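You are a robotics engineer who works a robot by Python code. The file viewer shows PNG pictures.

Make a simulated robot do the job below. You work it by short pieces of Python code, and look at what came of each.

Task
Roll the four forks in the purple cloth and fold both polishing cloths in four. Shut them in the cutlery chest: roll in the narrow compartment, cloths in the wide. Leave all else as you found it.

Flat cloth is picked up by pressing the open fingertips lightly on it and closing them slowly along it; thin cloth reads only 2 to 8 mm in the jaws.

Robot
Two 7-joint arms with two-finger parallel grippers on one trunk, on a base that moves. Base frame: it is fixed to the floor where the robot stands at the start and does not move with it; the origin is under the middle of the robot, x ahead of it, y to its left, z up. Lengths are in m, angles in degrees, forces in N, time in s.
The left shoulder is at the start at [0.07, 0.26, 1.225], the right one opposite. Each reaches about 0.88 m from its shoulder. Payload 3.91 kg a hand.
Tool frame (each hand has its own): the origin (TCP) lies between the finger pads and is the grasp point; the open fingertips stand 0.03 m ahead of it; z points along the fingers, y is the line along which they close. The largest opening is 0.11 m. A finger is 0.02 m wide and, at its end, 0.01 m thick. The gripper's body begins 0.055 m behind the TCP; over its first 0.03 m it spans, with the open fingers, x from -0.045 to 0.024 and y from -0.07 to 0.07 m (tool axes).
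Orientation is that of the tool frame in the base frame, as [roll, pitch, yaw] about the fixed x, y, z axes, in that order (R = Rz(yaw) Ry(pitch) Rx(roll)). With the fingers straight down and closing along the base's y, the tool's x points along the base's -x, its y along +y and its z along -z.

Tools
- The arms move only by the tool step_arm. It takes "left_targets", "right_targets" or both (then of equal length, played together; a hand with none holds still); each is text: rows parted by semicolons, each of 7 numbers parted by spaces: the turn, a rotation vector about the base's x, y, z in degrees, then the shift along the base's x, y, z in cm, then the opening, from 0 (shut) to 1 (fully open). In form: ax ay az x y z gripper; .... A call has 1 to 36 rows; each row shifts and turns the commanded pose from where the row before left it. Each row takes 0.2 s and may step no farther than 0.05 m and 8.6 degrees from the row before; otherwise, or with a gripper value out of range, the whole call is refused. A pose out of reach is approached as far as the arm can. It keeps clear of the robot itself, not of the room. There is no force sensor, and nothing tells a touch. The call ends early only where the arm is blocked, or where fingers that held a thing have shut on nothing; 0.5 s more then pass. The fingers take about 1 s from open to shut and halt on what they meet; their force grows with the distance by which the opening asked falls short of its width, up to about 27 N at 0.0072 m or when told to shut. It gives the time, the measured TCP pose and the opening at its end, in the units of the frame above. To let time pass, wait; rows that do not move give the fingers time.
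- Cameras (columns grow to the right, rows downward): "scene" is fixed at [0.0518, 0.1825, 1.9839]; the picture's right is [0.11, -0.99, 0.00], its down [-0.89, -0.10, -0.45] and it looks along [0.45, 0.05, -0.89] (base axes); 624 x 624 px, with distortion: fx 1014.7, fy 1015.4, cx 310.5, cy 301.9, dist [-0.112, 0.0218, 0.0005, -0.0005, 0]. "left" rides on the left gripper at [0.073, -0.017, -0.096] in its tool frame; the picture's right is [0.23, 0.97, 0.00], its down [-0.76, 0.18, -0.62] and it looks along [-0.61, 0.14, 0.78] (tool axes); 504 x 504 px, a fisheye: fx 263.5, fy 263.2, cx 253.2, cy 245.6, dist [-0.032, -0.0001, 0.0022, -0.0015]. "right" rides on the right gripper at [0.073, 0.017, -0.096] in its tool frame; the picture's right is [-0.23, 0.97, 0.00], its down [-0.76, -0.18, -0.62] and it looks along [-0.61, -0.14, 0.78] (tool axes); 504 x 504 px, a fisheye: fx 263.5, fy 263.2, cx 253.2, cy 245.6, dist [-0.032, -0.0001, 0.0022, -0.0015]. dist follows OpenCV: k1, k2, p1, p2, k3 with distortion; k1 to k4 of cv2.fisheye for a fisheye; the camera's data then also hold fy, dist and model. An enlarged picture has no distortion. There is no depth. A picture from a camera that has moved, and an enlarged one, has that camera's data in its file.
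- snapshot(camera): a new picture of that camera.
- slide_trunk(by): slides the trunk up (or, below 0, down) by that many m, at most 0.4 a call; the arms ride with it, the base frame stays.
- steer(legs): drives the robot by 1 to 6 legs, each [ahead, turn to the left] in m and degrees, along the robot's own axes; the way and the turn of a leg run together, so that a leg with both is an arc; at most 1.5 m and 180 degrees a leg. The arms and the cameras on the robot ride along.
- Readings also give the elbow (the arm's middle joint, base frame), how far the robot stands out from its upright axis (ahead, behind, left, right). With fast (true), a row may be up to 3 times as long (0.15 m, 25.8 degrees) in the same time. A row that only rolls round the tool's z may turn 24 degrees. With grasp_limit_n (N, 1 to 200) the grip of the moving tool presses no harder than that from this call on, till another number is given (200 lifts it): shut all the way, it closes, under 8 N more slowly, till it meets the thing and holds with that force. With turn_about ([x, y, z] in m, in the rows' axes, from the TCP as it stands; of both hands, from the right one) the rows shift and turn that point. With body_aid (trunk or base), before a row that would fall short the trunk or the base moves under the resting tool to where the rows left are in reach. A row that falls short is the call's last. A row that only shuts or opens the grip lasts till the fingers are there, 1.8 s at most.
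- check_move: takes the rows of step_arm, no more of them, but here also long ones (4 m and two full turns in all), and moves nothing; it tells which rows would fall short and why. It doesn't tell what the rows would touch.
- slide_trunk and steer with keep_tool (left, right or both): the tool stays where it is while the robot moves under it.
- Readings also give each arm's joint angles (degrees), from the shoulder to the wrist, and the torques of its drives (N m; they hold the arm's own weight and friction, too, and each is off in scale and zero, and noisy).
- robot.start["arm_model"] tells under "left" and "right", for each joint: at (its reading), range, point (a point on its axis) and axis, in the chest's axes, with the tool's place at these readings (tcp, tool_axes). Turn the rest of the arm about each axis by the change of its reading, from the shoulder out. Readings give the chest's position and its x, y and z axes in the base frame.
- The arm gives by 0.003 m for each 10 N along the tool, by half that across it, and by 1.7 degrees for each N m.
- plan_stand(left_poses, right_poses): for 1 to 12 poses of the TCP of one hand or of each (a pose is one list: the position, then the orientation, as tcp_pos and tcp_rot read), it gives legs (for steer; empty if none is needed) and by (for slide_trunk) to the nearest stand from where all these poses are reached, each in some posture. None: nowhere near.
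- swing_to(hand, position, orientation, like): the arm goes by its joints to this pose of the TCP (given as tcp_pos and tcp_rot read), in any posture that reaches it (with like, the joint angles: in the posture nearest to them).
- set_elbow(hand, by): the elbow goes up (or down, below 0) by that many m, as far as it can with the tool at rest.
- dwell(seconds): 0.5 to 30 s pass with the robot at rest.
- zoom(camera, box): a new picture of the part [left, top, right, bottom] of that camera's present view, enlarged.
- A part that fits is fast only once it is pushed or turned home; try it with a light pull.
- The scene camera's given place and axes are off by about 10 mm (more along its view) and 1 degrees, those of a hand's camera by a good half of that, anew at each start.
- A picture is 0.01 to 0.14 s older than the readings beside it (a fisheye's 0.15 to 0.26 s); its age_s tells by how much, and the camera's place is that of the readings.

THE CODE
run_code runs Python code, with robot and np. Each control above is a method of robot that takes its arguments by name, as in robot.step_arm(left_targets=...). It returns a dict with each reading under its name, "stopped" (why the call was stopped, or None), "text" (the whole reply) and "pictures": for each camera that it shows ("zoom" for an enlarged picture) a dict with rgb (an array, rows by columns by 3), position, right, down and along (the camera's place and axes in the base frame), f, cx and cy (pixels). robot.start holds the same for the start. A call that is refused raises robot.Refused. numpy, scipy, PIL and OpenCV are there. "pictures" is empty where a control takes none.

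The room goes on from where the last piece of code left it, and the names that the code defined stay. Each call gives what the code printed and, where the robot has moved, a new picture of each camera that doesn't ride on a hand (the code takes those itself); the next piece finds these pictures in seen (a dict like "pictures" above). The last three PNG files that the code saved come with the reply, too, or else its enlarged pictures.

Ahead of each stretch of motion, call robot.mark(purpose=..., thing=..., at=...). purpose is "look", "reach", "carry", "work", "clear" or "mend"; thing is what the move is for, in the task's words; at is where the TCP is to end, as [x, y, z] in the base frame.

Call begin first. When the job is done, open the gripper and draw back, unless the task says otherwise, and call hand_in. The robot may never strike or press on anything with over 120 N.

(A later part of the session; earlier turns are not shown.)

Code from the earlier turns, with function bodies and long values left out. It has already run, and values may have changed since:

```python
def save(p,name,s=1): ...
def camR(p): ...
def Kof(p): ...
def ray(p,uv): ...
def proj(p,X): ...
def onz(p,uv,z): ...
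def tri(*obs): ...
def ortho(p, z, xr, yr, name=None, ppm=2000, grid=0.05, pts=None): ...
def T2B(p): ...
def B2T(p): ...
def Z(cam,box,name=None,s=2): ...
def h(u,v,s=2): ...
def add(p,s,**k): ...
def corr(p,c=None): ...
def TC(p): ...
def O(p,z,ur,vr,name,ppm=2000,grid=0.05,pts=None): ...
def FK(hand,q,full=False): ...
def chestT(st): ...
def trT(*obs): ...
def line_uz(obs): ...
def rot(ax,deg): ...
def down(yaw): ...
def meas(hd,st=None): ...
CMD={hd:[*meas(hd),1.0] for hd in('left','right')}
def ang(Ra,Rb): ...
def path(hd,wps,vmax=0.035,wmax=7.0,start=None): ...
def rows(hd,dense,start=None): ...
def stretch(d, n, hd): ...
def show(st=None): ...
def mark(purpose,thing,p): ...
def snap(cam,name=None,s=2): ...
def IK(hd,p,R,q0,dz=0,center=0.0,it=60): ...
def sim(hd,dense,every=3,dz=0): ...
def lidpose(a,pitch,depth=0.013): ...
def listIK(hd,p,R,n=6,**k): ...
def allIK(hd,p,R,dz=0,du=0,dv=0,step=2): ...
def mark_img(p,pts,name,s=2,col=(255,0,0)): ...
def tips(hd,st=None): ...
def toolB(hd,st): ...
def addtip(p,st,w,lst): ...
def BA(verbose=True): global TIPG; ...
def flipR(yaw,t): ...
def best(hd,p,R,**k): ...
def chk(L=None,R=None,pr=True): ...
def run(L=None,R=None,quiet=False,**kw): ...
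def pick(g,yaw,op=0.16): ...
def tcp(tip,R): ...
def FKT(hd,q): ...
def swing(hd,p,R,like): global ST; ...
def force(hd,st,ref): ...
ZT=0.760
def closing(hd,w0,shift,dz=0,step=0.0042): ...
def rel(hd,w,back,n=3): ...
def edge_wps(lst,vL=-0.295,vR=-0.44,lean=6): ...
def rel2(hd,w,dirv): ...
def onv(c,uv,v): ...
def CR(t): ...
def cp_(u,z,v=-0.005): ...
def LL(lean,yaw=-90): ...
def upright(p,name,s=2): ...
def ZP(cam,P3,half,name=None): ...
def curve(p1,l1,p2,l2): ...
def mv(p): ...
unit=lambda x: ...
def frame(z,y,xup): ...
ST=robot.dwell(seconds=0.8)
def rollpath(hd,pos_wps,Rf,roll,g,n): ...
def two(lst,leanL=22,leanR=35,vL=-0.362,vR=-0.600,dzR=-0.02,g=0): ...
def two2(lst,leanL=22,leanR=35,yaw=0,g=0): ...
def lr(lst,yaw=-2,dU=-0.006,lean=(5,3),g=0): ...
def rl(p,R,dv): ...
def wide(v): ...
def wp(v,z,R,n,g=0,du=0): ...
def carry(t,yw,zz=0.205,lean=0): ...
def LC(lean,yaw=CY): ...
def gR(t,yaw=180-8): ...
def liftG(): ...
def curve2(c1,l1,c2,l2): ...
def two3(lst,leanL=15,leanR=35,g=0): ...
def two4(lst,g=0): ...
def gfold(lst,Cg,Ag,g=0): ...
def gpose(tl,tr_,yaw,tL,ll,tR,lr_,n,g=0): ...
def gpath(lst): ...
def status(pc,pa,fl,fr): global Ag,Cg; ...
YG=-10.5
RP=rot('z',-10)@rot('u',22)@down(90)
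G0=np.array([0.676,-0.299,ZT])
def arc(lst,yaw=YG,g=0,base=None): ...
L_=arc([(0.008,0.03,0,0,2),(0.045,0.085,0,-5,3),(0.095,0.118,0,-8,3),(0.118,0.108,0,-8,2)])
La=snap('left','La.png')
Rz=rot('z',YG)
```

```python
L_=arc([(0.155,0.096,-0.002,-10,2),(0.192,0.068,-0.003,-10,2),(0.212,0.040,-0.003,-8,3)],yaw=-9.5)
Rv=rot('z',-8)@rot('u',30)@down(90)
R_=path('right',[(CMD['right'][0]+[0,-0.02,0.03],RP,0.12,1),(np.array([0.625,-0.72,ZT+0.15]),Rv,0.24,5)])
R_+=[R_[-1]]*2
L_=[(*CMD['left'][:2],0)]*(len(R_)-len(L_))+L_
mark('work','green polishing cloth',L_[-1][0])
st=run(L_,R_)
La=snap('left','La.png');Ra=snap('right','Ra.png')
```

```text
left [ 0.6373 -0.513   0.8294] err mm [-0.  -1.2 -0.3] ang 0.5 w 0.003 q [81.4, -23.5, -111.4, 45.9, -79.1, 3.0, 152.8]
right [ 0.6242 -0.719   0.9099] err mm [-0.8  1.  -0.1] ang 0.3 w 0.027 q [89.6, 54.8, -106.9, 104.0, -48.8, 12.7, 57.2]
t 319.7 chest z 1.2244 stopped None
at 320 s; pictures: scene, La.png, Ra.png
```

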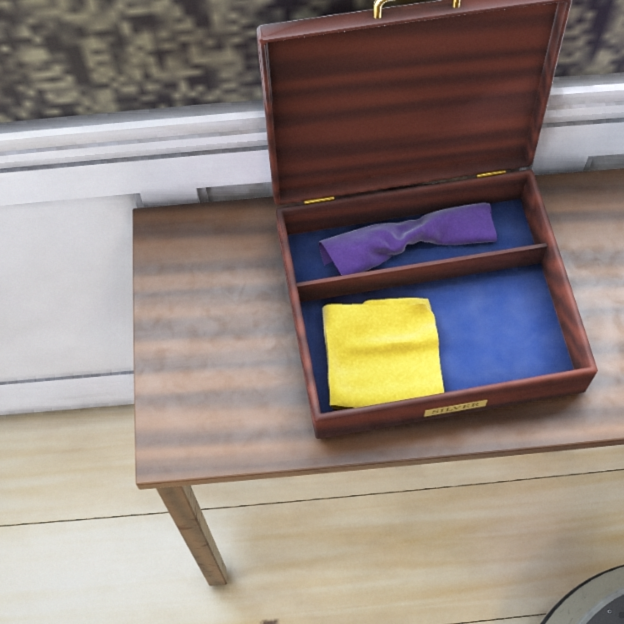

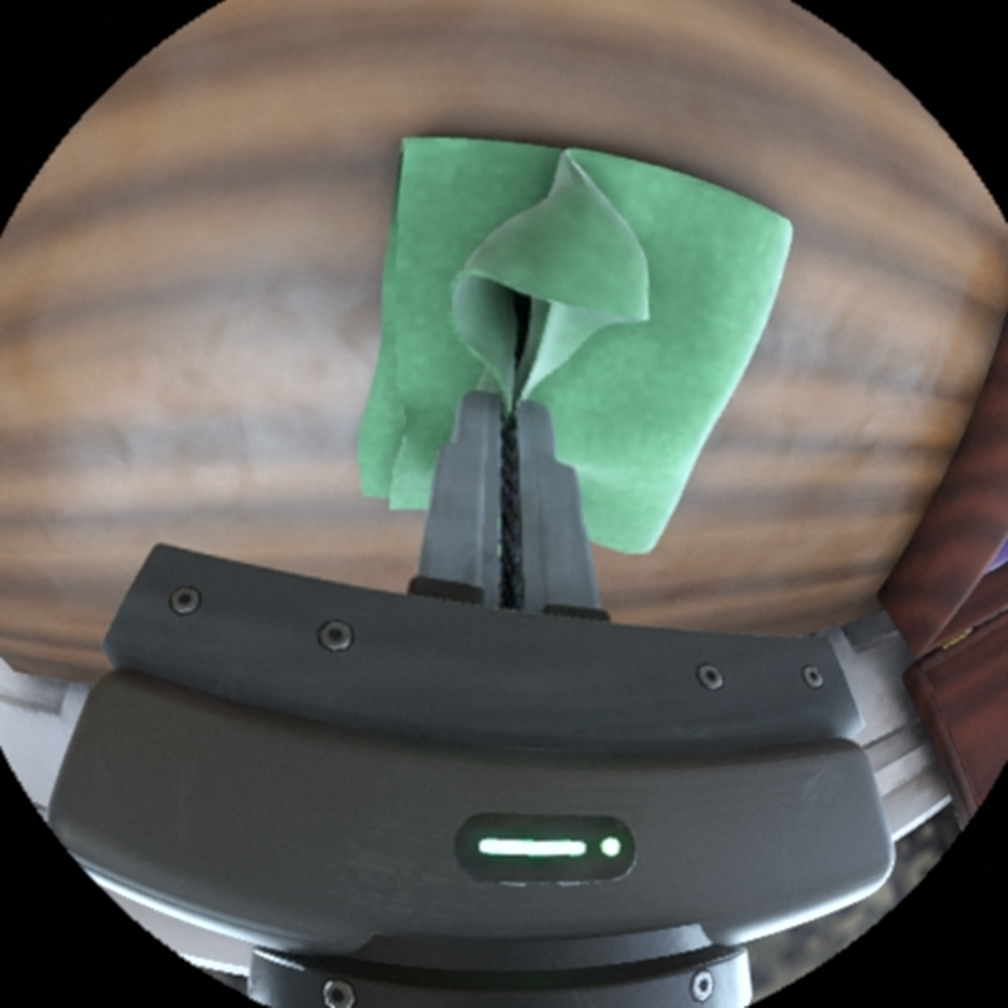

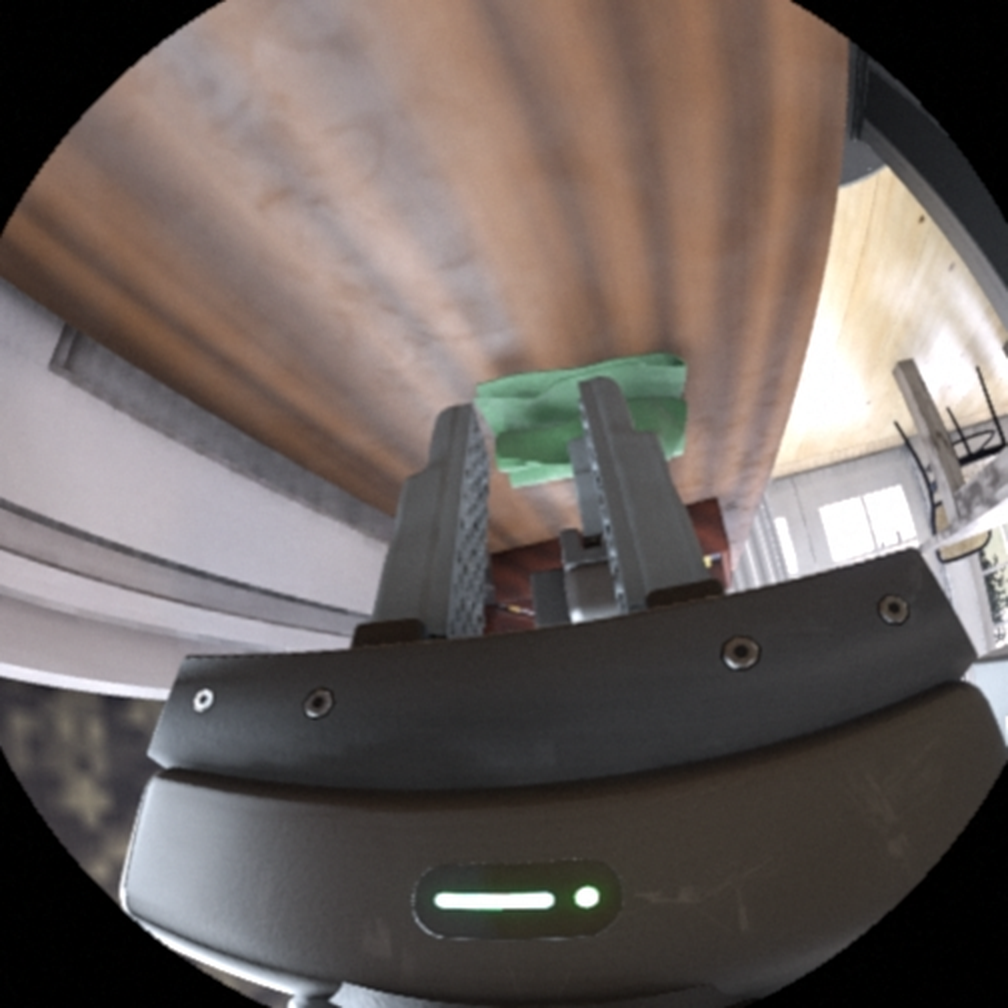

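```python
print(meas('left'), meas('right'))
print(CMD)
pl=snap('left','a.png'); pr=snap('right','b.png')
import inspect
```

```text
(array([ 0.63732668, -0.51296033,  0.8294    ]), array([[-0.98510332,  0.17062467,  0.02141638],
       [ 0.17192805,  0.97470445,  0.1428005 ],
       [ 0.00349065,  0.14435532, -0.98951976]])) (array([ 0.62418981, -0.71897711,  0.9099    ]), array([[-0.12376846, -0.9901338 ,  0.06569946],
       [-0.85889362,  0.14005144,  0.49263307],
       [-0.49697396,  0.00454359, -0.86775356]]))
{'left': [array([ 0.63736195, -0.51171534,  0.82970804]), array([[-0.9862856 ,  0.16344137,  0.02297019],
       [ 0.16504761,  0.97668714,  0.13726443],
       [-0.        ,  0.1391731 , -0.99026807]]), 0.0], 'right': [array([ 0.625, -0.72 ,  0.91 ]), array([[-0.12052744, -0.99026807,  0.06958655],
       [-0.8575973 ,  0.1391731 ,  0.49513403],
       [-0.5       ,  0.        , -0.8660254 ]]), 0.24]}
at 320 s; pictures: a.png, b.png
```

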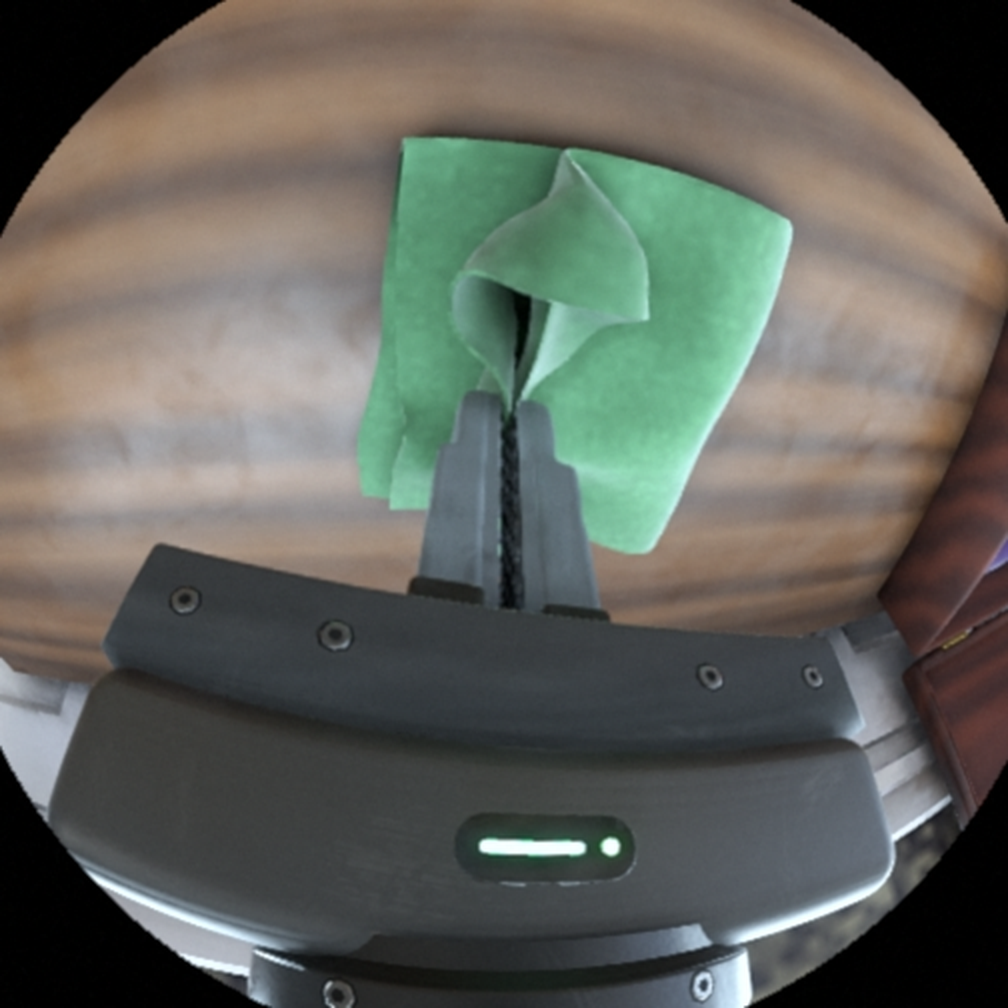

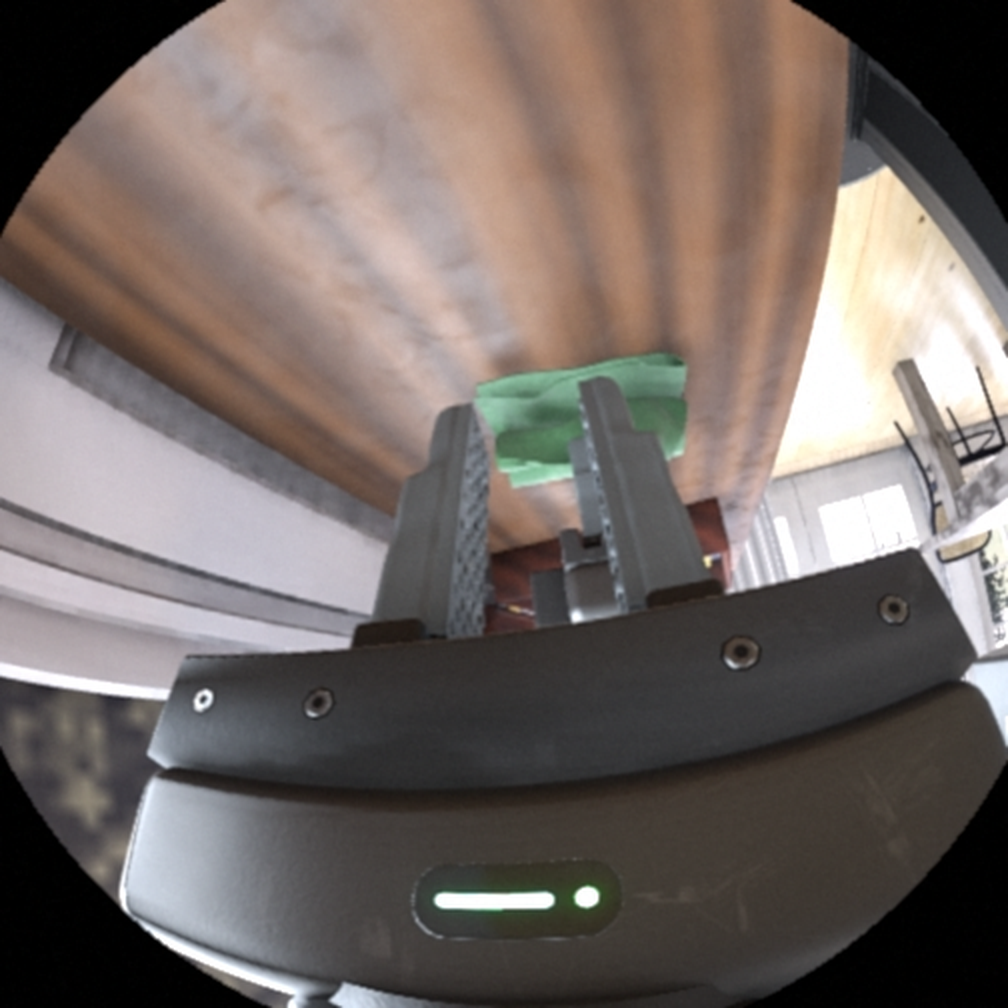

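```python
zl=Z('left',[165,55,335,275],'a.png'); zr=Z('right',[225,150,365,270],'b.png')
O(pl,ZT+0.004,(0.53,0.75),(-0.60,-0.36),'c.png',3500,0.02)
```

```text
at 320 s; pictures: a.png, b.png, c.png
```

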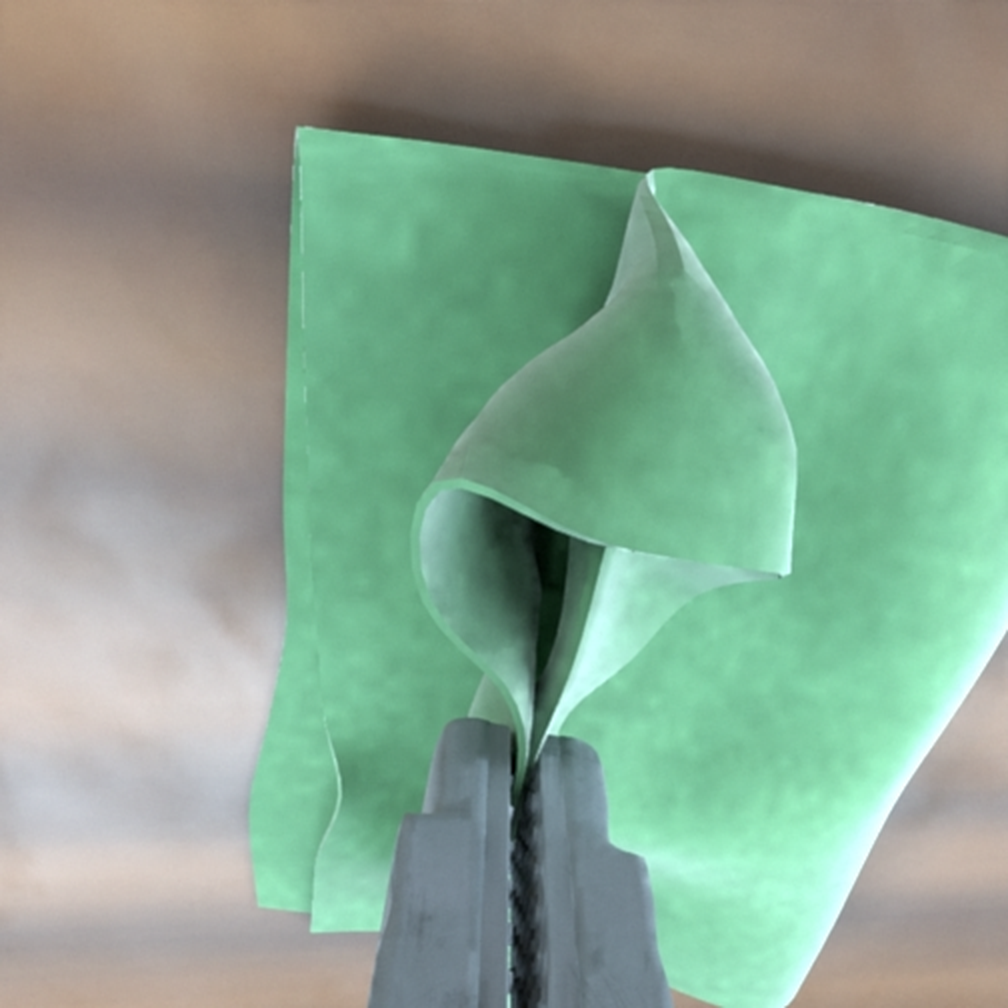

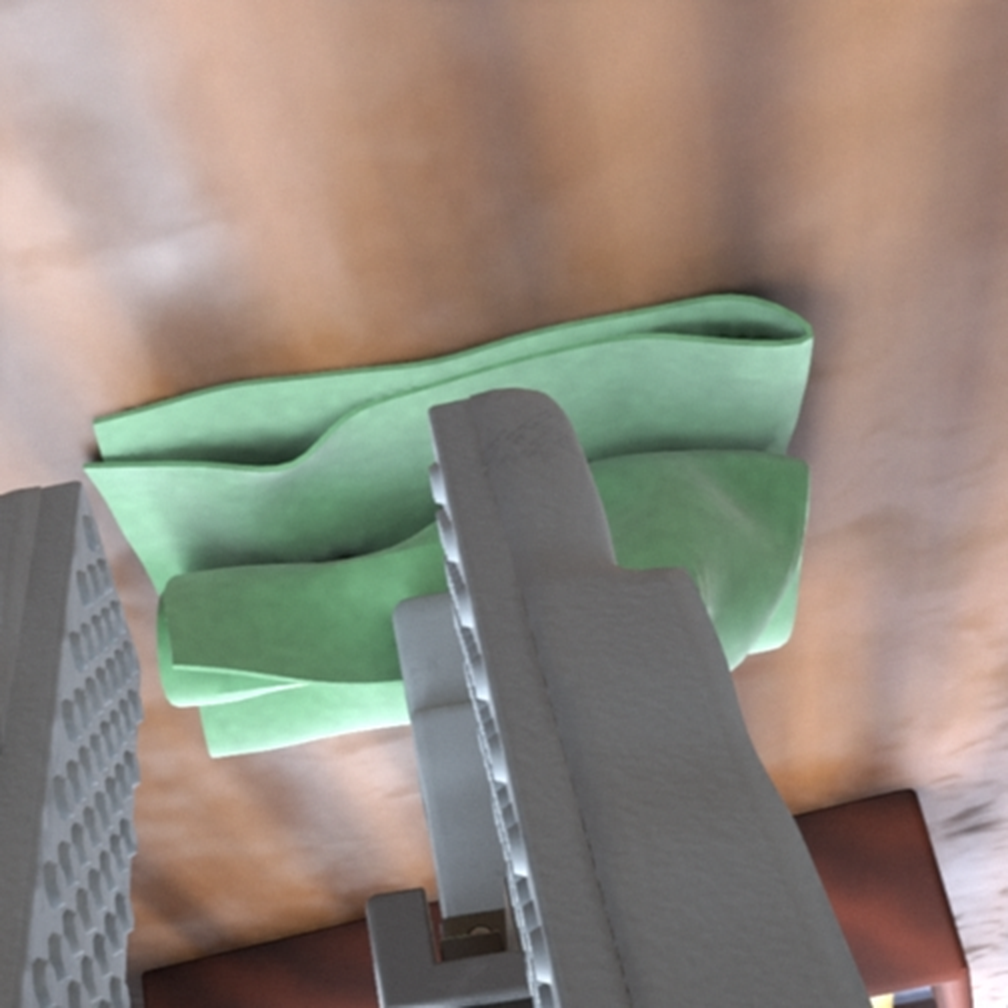

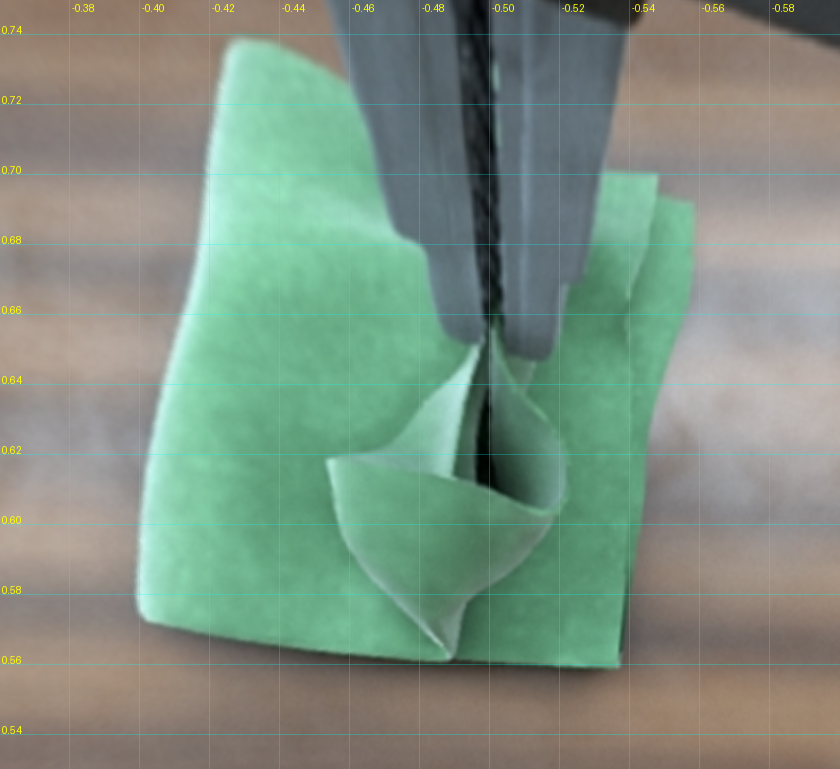

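```python
L=arc([(0.221,0.024,-0.002,-10,4)],yaw=-9.5)
print(chk(L,None,True))
mark('work','green polishing cloth',L[-1][0])
st=run(L)
pl=snap('left','c.png')
zl=Z('left',[150,55,350,275],'a.png'); zr=Z('right',[225,150,365,270],'b.png')
O(pl,ZT+0.004,(0.53,0.75),(-0.60,-0.36),'c.png',3500,0.02)
```

```text
left hand would fall short: row 2, 3, 4 (row 2: joint 2, 5 at its end (1 is at the shoulder); short by 0.006 m and 0.0 degrees; no clear posture reaches the last pose from here; it does with the base 0.45 m ahead and 0.0 to the left and the trunk moved by 0.15; it does with the tool turned by [-15.0, 0.0, 0.0] degrees about the base axes; with body_aid the robot looks for a place from which the rows are in reach)
False
left hand would fall short: row 2, 3, 4 (row 2: joint 2, 5 at its end (1 is at the shoulder); short by 0.006 m and 0.0 degrees; no clear posture reaches the last pose from here; it does with the base 0.45 m ahead and 0.0 to the left and the trunk moved by 0.15; it does with the tool turned by [-15.0, 0.0, 0.0] degrees about the base axes; with body_aid the robot looks for a place from which the rows are in reach)
Traceback (most recent call last):
  File "code162", line 4, in <module>
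    st=run(L)
  File "code28", line 13, in run
    if not chk(L,R,False): raise RuntimeError('not in reach; nothing moved')
                           ^^^^^^^^^^^^^^^^^^^^^^^^^^^^^^^^^^^^^^^^^^^^^^^^^
RuntimeError: not in reach; nothing moved
at 320 s; pictures: scene
```

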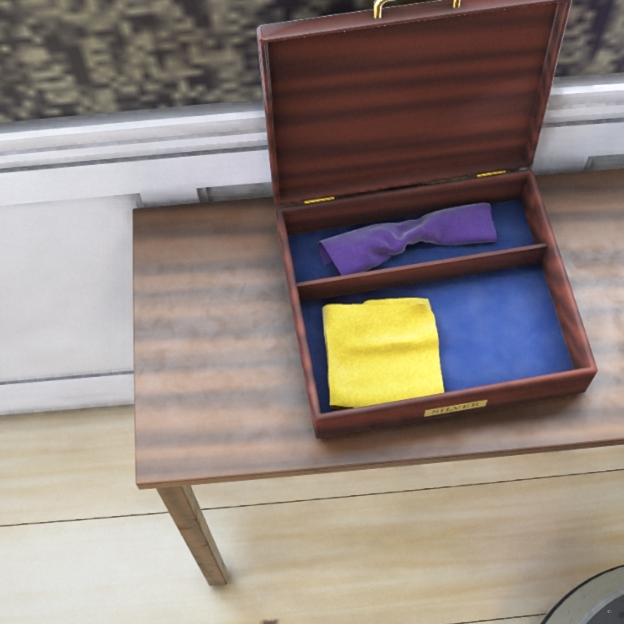

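```python
print(ST['text'] if isinstance(ST,dict) and 'text' in ST else ST)
for ln in(-8,-6,-3,0,3,6):
    L=arc([(0.221,0.024,-0.002,ln,4)],yaw=-9.5)
    print(ln,chk(L,None,False))
for ln,l2 in((-5,0),(-3,3),(0,6),(0,10),(0,15)):
    L=arc([(0.221,0.024,-0.002,ln,4),(0.27,0.014,-0.002,l2,5)],yaw=-9.5)
    print(ln,l2,chk(L,None,False))
```

```text
clock: 319.7
left_tcp_pos: [0.7268, -0.3756, 0.8294]
left_tcp_rot: [171.7, -0.2, -178.4]
left_width: 0.003
left_joint angles: [81.4, -23.5, -111.4, 45.9, -79.1, 3.0, 152.8]
left_joint torques: [23.39, -1.73, 4.83, -0.98, -0.46, -0.12, 0.18]
left_elbow: [0.587, -0.24, 1.163]
right_tcp_pos: [0.755, -0.5801, 0.9099]
right_tcp_rot: [179.7, 29.8, -86.7]
right_width: 0.027
right_joint angles: [89.6, 54.8, -106.9, 104.0, -48.8, 12.7, 57.2]
right_joint torques: [16.79, 0.02, 7.47, 0.25, 0.4, 0.15, -0.06]
right_elbow: [0.612, -0.881, 1.214]
left joints allow a turn about the tool's z of: [330.0, -20.0]
right joints allow a turn about the tool's z of: [120.0, -230.0]
trunk travel left (down, up): [-0.735, 0.205]
robot x, y, heading: [0.2088, -0.3928, 10.0]
stands out: [0.56, 0.28, 0.34, 0.63]
chest position: [0.2075, -0.3924, 1.2244]
chest axes: [[0.9845, 0.1755, -0.0002], [-0.1755, 0.9845, 0.0001], [0.0002, -0.0001, 1.0]]
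left hand would fall short: row 2, 3 (row 2: joint 2, 5 at its end (1 is at the shoulder); short by 0.005 m and 0.0 degrees; the last pose is in reach with the trunk moved by -0.05 m; with body_aid the robot looks for a place from which the rows are in reach)
-8 False
-6 True
-3 True
0 True
3 True
6 True
left hand would fall short: row 6, 7, 8 (row 6: the arm would meet the robot's body; short by 0.008 m and 1.0 degrees; the last pose is in reach with the trunk moved by -0.1 m; with body_aid the robot looks for a place from which the rows are in reach)
-5 0 False
left hand would fall short: row 8 (row 8: the arm would meet the robot's body; short by 0.008 m and 1.0 degrees; the last pose is in reach with the trunk moved by -0.05 m; with body_aid the robot looks for a place from which the rows are in reach)
-3 3 False
0 6 True
0 10 True
0 15 True
at 320 s; pictures: scene
```

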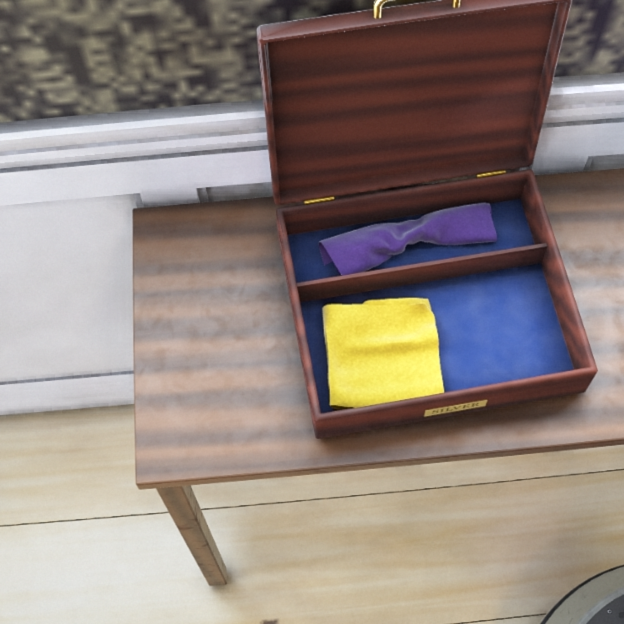

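```python
L=arc([(0.221,0.024,-0.002,-5,4)],yaw=-9.5)
mark('work','green polishing cloth',L[-1][0])
st=run(L)
pl=snap('left','c.png')
zl=Z('left',[150,55,350,275],'a.png'); zr=Z('right',[225,150,365,270],'b.png')
O(pl,ZT+0.004,(0.53,0.75),(-0.60,-0.36),'c.png',3500,0.02)
```

```text
left [ 0.6375 -0.5208  0.8132] err mm [ 0.3 -1.6 -0.7] ang 0.5 w 0.003 q [79.5, -22.9, -111.2, 45.0, -75.8, 2.4, 151.7]
right [ 0.6242 -0.7191  0.9098] err mm [-0.8  0.9 -0.2] ang 0.3 w 0.027 q [89.6, 54.8, -106.9, 104.0, -48.8, 12.7, 57.2]
t 320.9 chest z 1.2244 stopped None
at 321 s; pictures: scene, a.png, b.png, c.png
```

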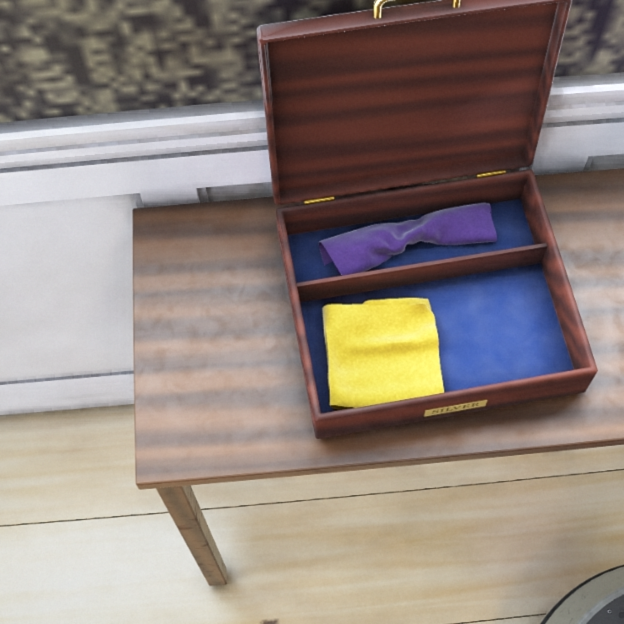

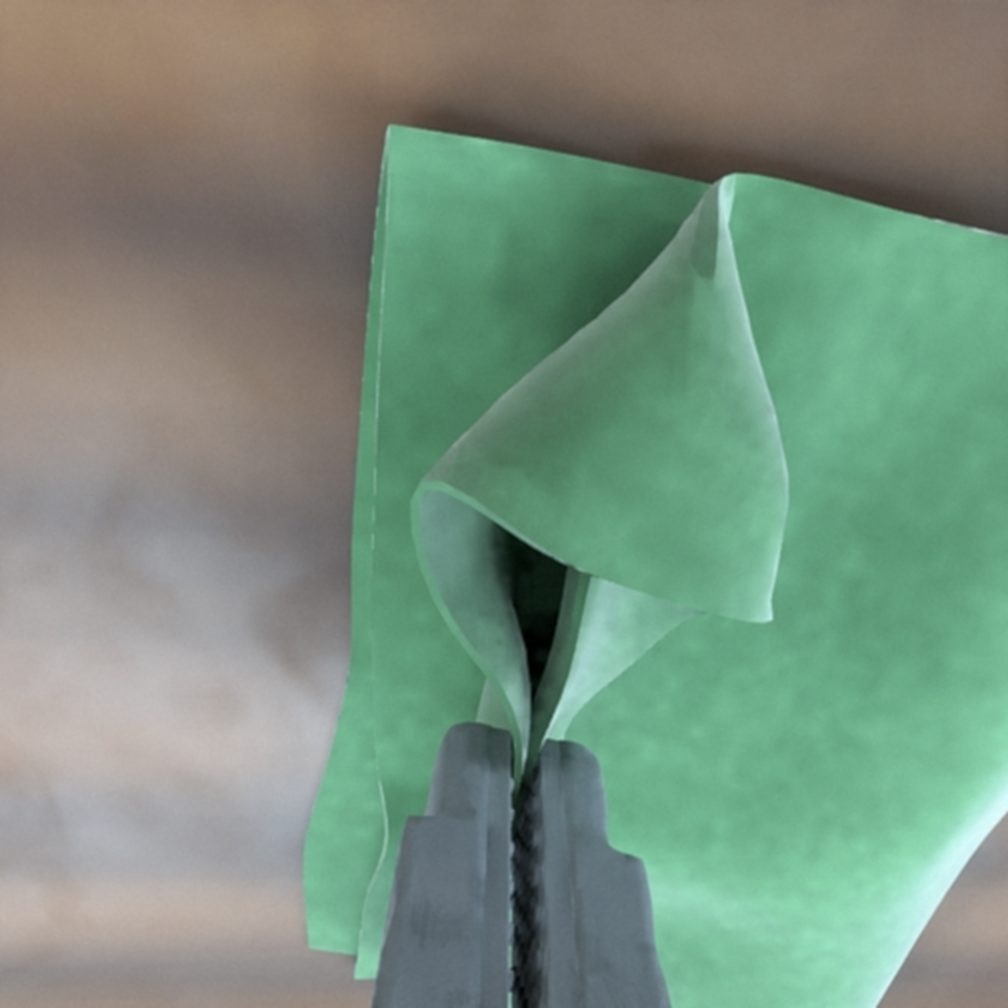

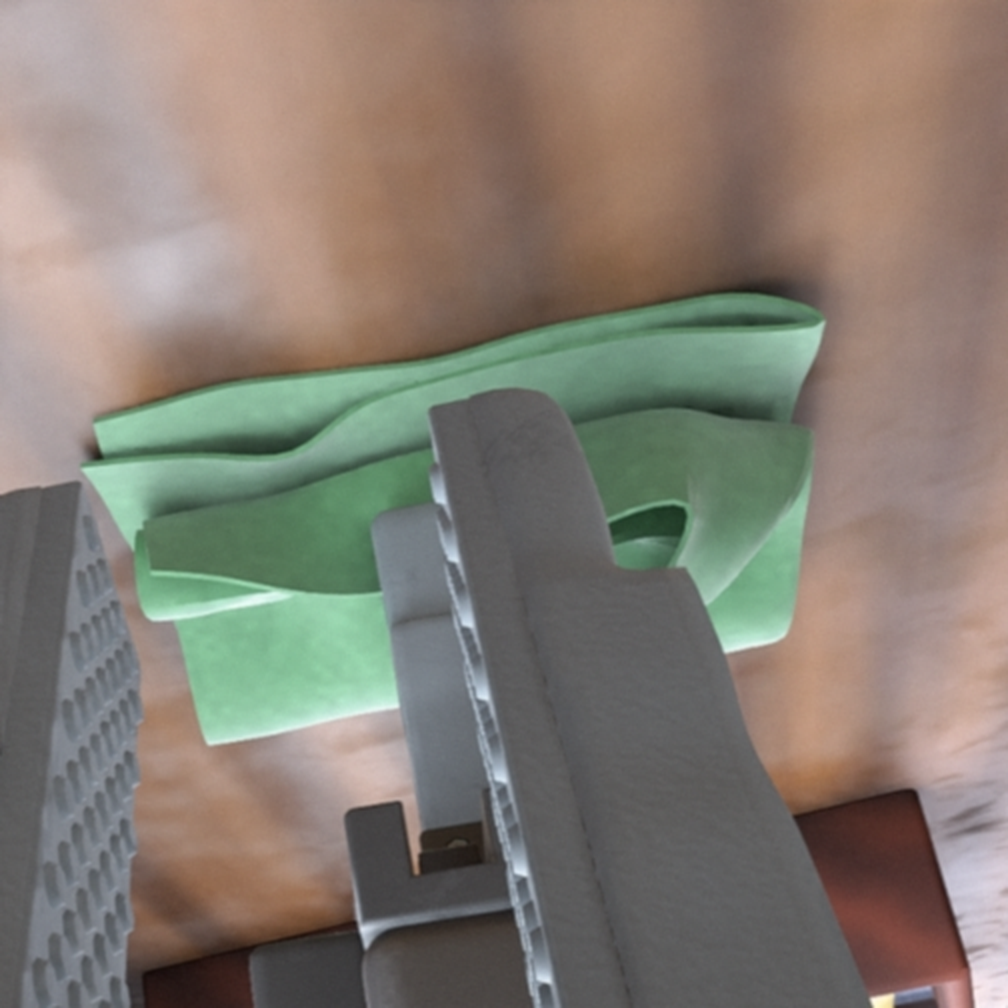

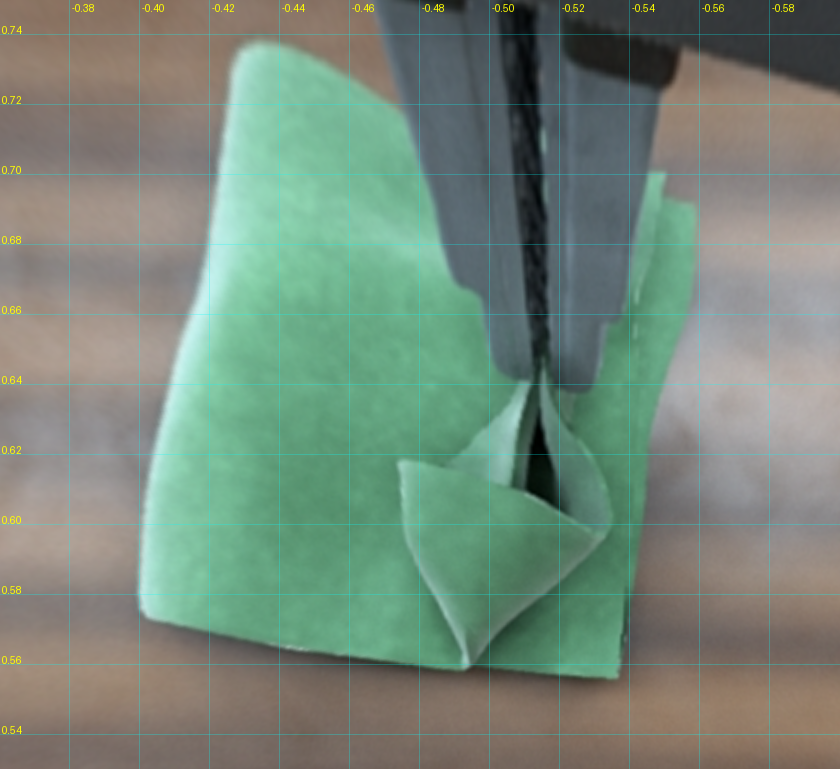

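```python
p,R,_=CMD['left']
L=[(p,R,0.02/0.11),(p,R,0.04/0.11),(p,R,0.05/0.11)]
mark('work','green polishing cloth',p)
st=run(L)
pl=snap('left','c.png')
zl=Z('left',[150,55,350,275],'a.png'); zr=Z('right',[225,150,365,270],'b.png')
O(pl,ZT+0.004,(0.53,0.75),(-0.60,-0.36),'c.png',3500,0.02)
```

```text
left [ 0.6373 -0.5206  0.8136] err mm [ 0.2 -1.4 -0.3] ang 0.5 w 0.05 q [79.5, -22.8, -111.1, 45.2, -75.8, 2.4, 151.8]
right [ 0.6242 -0.719   0.9098] err mm [-0.8  1.  -0.2] ang 0.3 w 0.027 q [89.6, 54.8, -106.9, 104.0, -48.8, 12.7, 57.2]
t 322.6 chest z 1.2244 stopped None
at 323 s; pictures: scene, a.png, b.png, c.png
```

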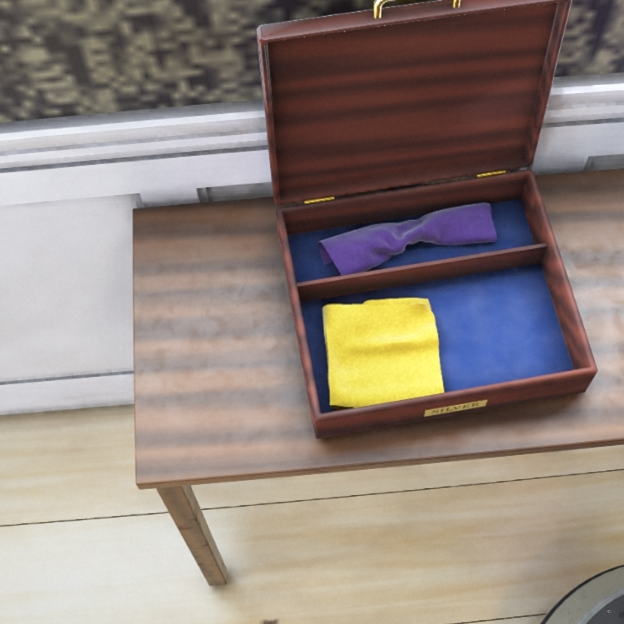

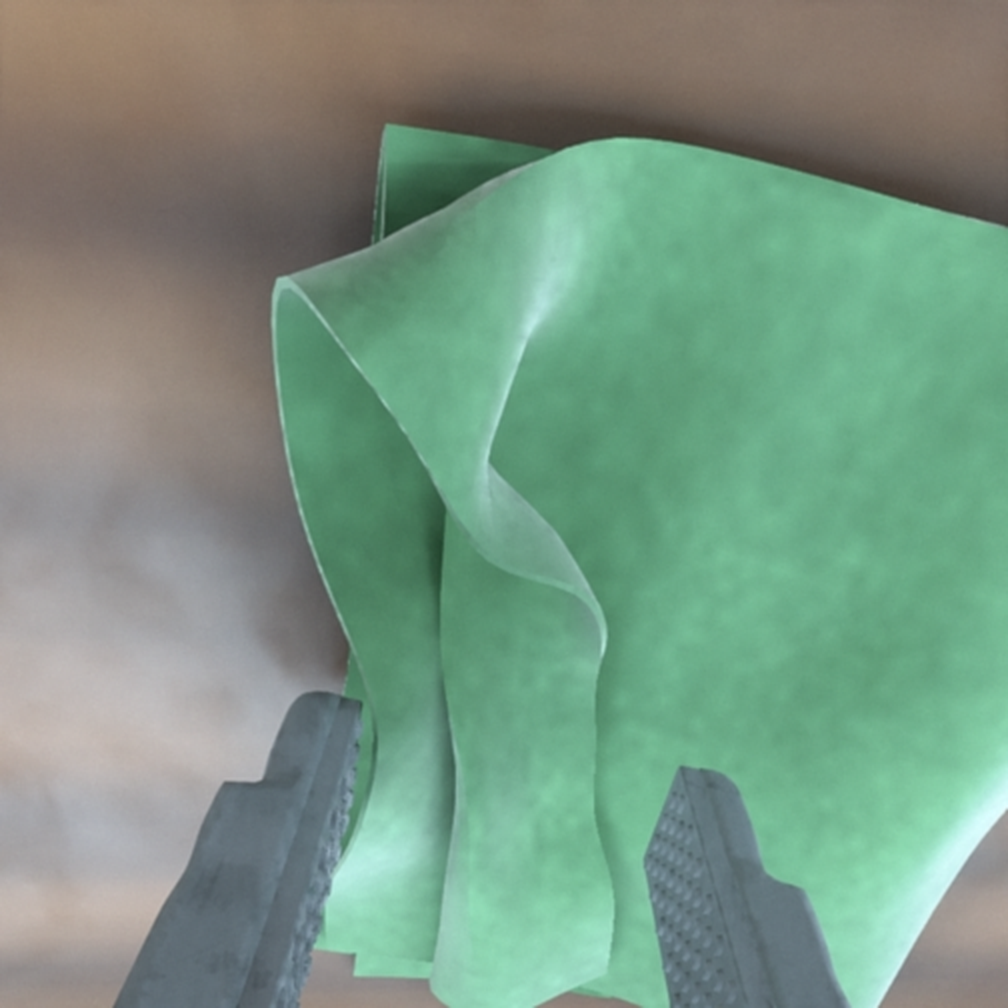

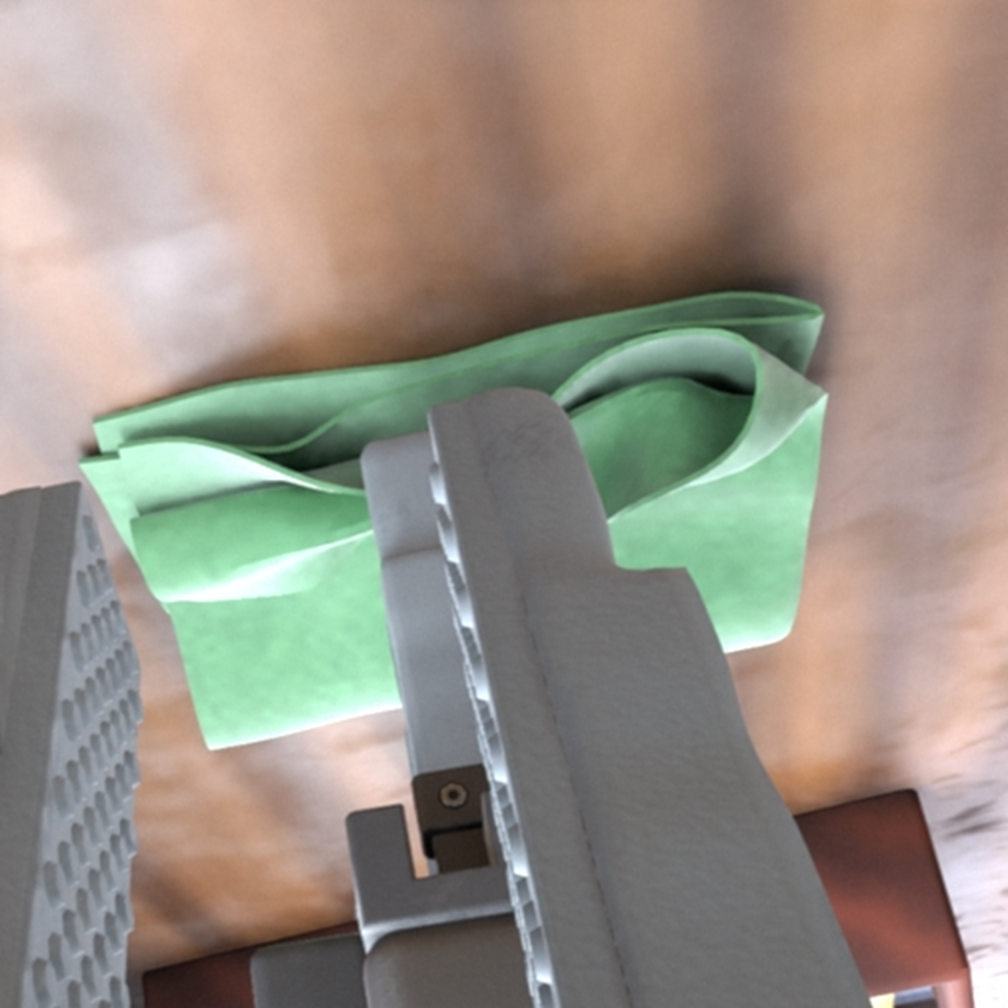

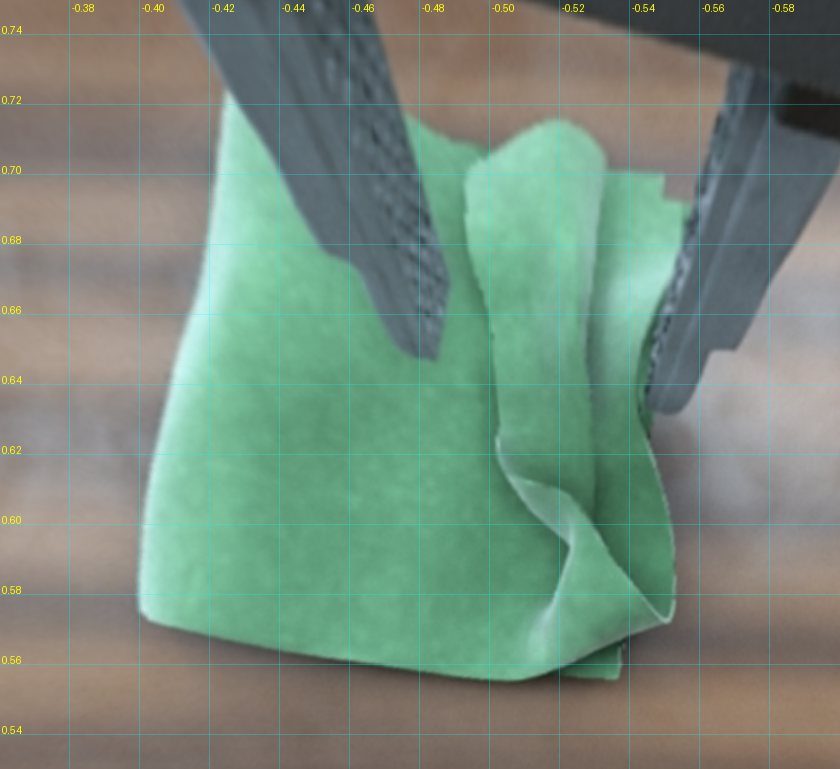

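```python
print(zl['rgb'].shape, zr['rgb'].shape)
for nm,a,b in [('corner',(282,278),(757,352)),('lower near corner',(385,125),(822,316)),('near bend',(610,138),(828,395)),('far flap corner',(608,972),(165,600)),('far flap fold',(432,990),(132,520)),('3rd layer far',(328,895),(120,447))]:
    print(nm,trT((zl,h(*a)),(zr,h(*b))))
for z in(0.012,0.02,0.03):
    print(z,[np.round(onz(TC(zl),h(*q),ZT+z)[:2],3) for q in [(605,640),(575,590),(490,560),(490,470),(600,760),(445,600)]])
```

```text
(504, 504, 3) (504, 504, 3)
corner (array([ 0.5702, -0.5484,  0.7814]), array([0.0007, 0.0007]))
lower near corner (array([ 0.556 , -0.5361,  0.77  ]), array([0.0005, 0.0005]))
near bend (array([ 0.5556, -0.5094,  0.7712]), array([0.0007, 0.0007]))
far flap corner (array([ 0.7027, -0.4919,  0.7653]), array([0.0015, 0.0015]))
far flap fold (array([ 0.6971, -0.5326,  0.7702]), array([0.0018, 0.0018]))
3rd layer far (array([ 0.6864, -0.553 ,  0.7609]), array([0.005, 0.005]))
0.012 [array([ 0.619, -0.503]), array([ 0.611, -0.509]), array([ 0.606, -0.522]), array([ 0.594, -0.523]), array([ 0.641, -0.502]), array([ 0.613, -0.529])]
0.02 [array([ 0.615, -0.505]), array([ 0.608, -0.51 ]), array([ 0.604, -0.523]), array([ 0.592, -0.523]), array([ 0.637, -0.503]), array([ 0.609, -0.529])]
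0.03 [array([ 0.611, -0.507]), array([ 0.604, -0.512]), array([ 0.6  , -0.524]), array([ 0.589, -0.524]), array([ 0.631, -0.506]), array([ 0.606, -0.53 ])]
at 323 s; pictures: none, as the robot has not moved
```

```python
def lf(u,v,z,lean,w,n,yaw=-9.5):
    R=LC(lean,yaw); yv=R[:,1]*np.sign(R[1,1])
    tip=np.array([u,v,ZT+z])-yv*w/2
    return (tcp(tip,R),R,w/0.11,n)
L=path('left',[lf(0.622,-0.484,0.019,6,0.06,2),lf(0.614,-0.490,0.011,14,0.06,2),lf(0.611,-0.52,0.0105,14,0.06,3),lf(0.608,-0.555,0.0105,16,0.06,3),lf(0.607,-0.570,0.016,17,0.06,2),lf(0.612,-0.565,0.05,16,0.06,2)])
print(chk(L,None,True))
mark('work','green polishing cloth',L[-1][0])
st=run(L)
pl=snap('left','a.png')
zr=Z('right',[225,150,365,270],'b.png')
O(pl,ZT+0.004,(0.53,0.75),(-0.60,-0.36),'c.png',3500,0.02)
```

```text
every row is in reach
True
left [ 0.6089 -0.5869  0.8474] err mm [ 0.3 -1.6  0.3] ang 0.5 w 0.06 q [76.3, -13.7, -94.0, 61.0, -68.4, -4.3, 153.9]
right [ 0.6243 -0.7189  0.9098] err mm [-0.7  1.1 -0.2] ang 0.3 w 0.027 q [89.5, 54.7, -106.9, 104.0, -48.7, 12.7, 57.1]
t 326.0 chest z 1.2253 stopped None
at 326 s; pictures: scene, a.png, b.png, c.png
```

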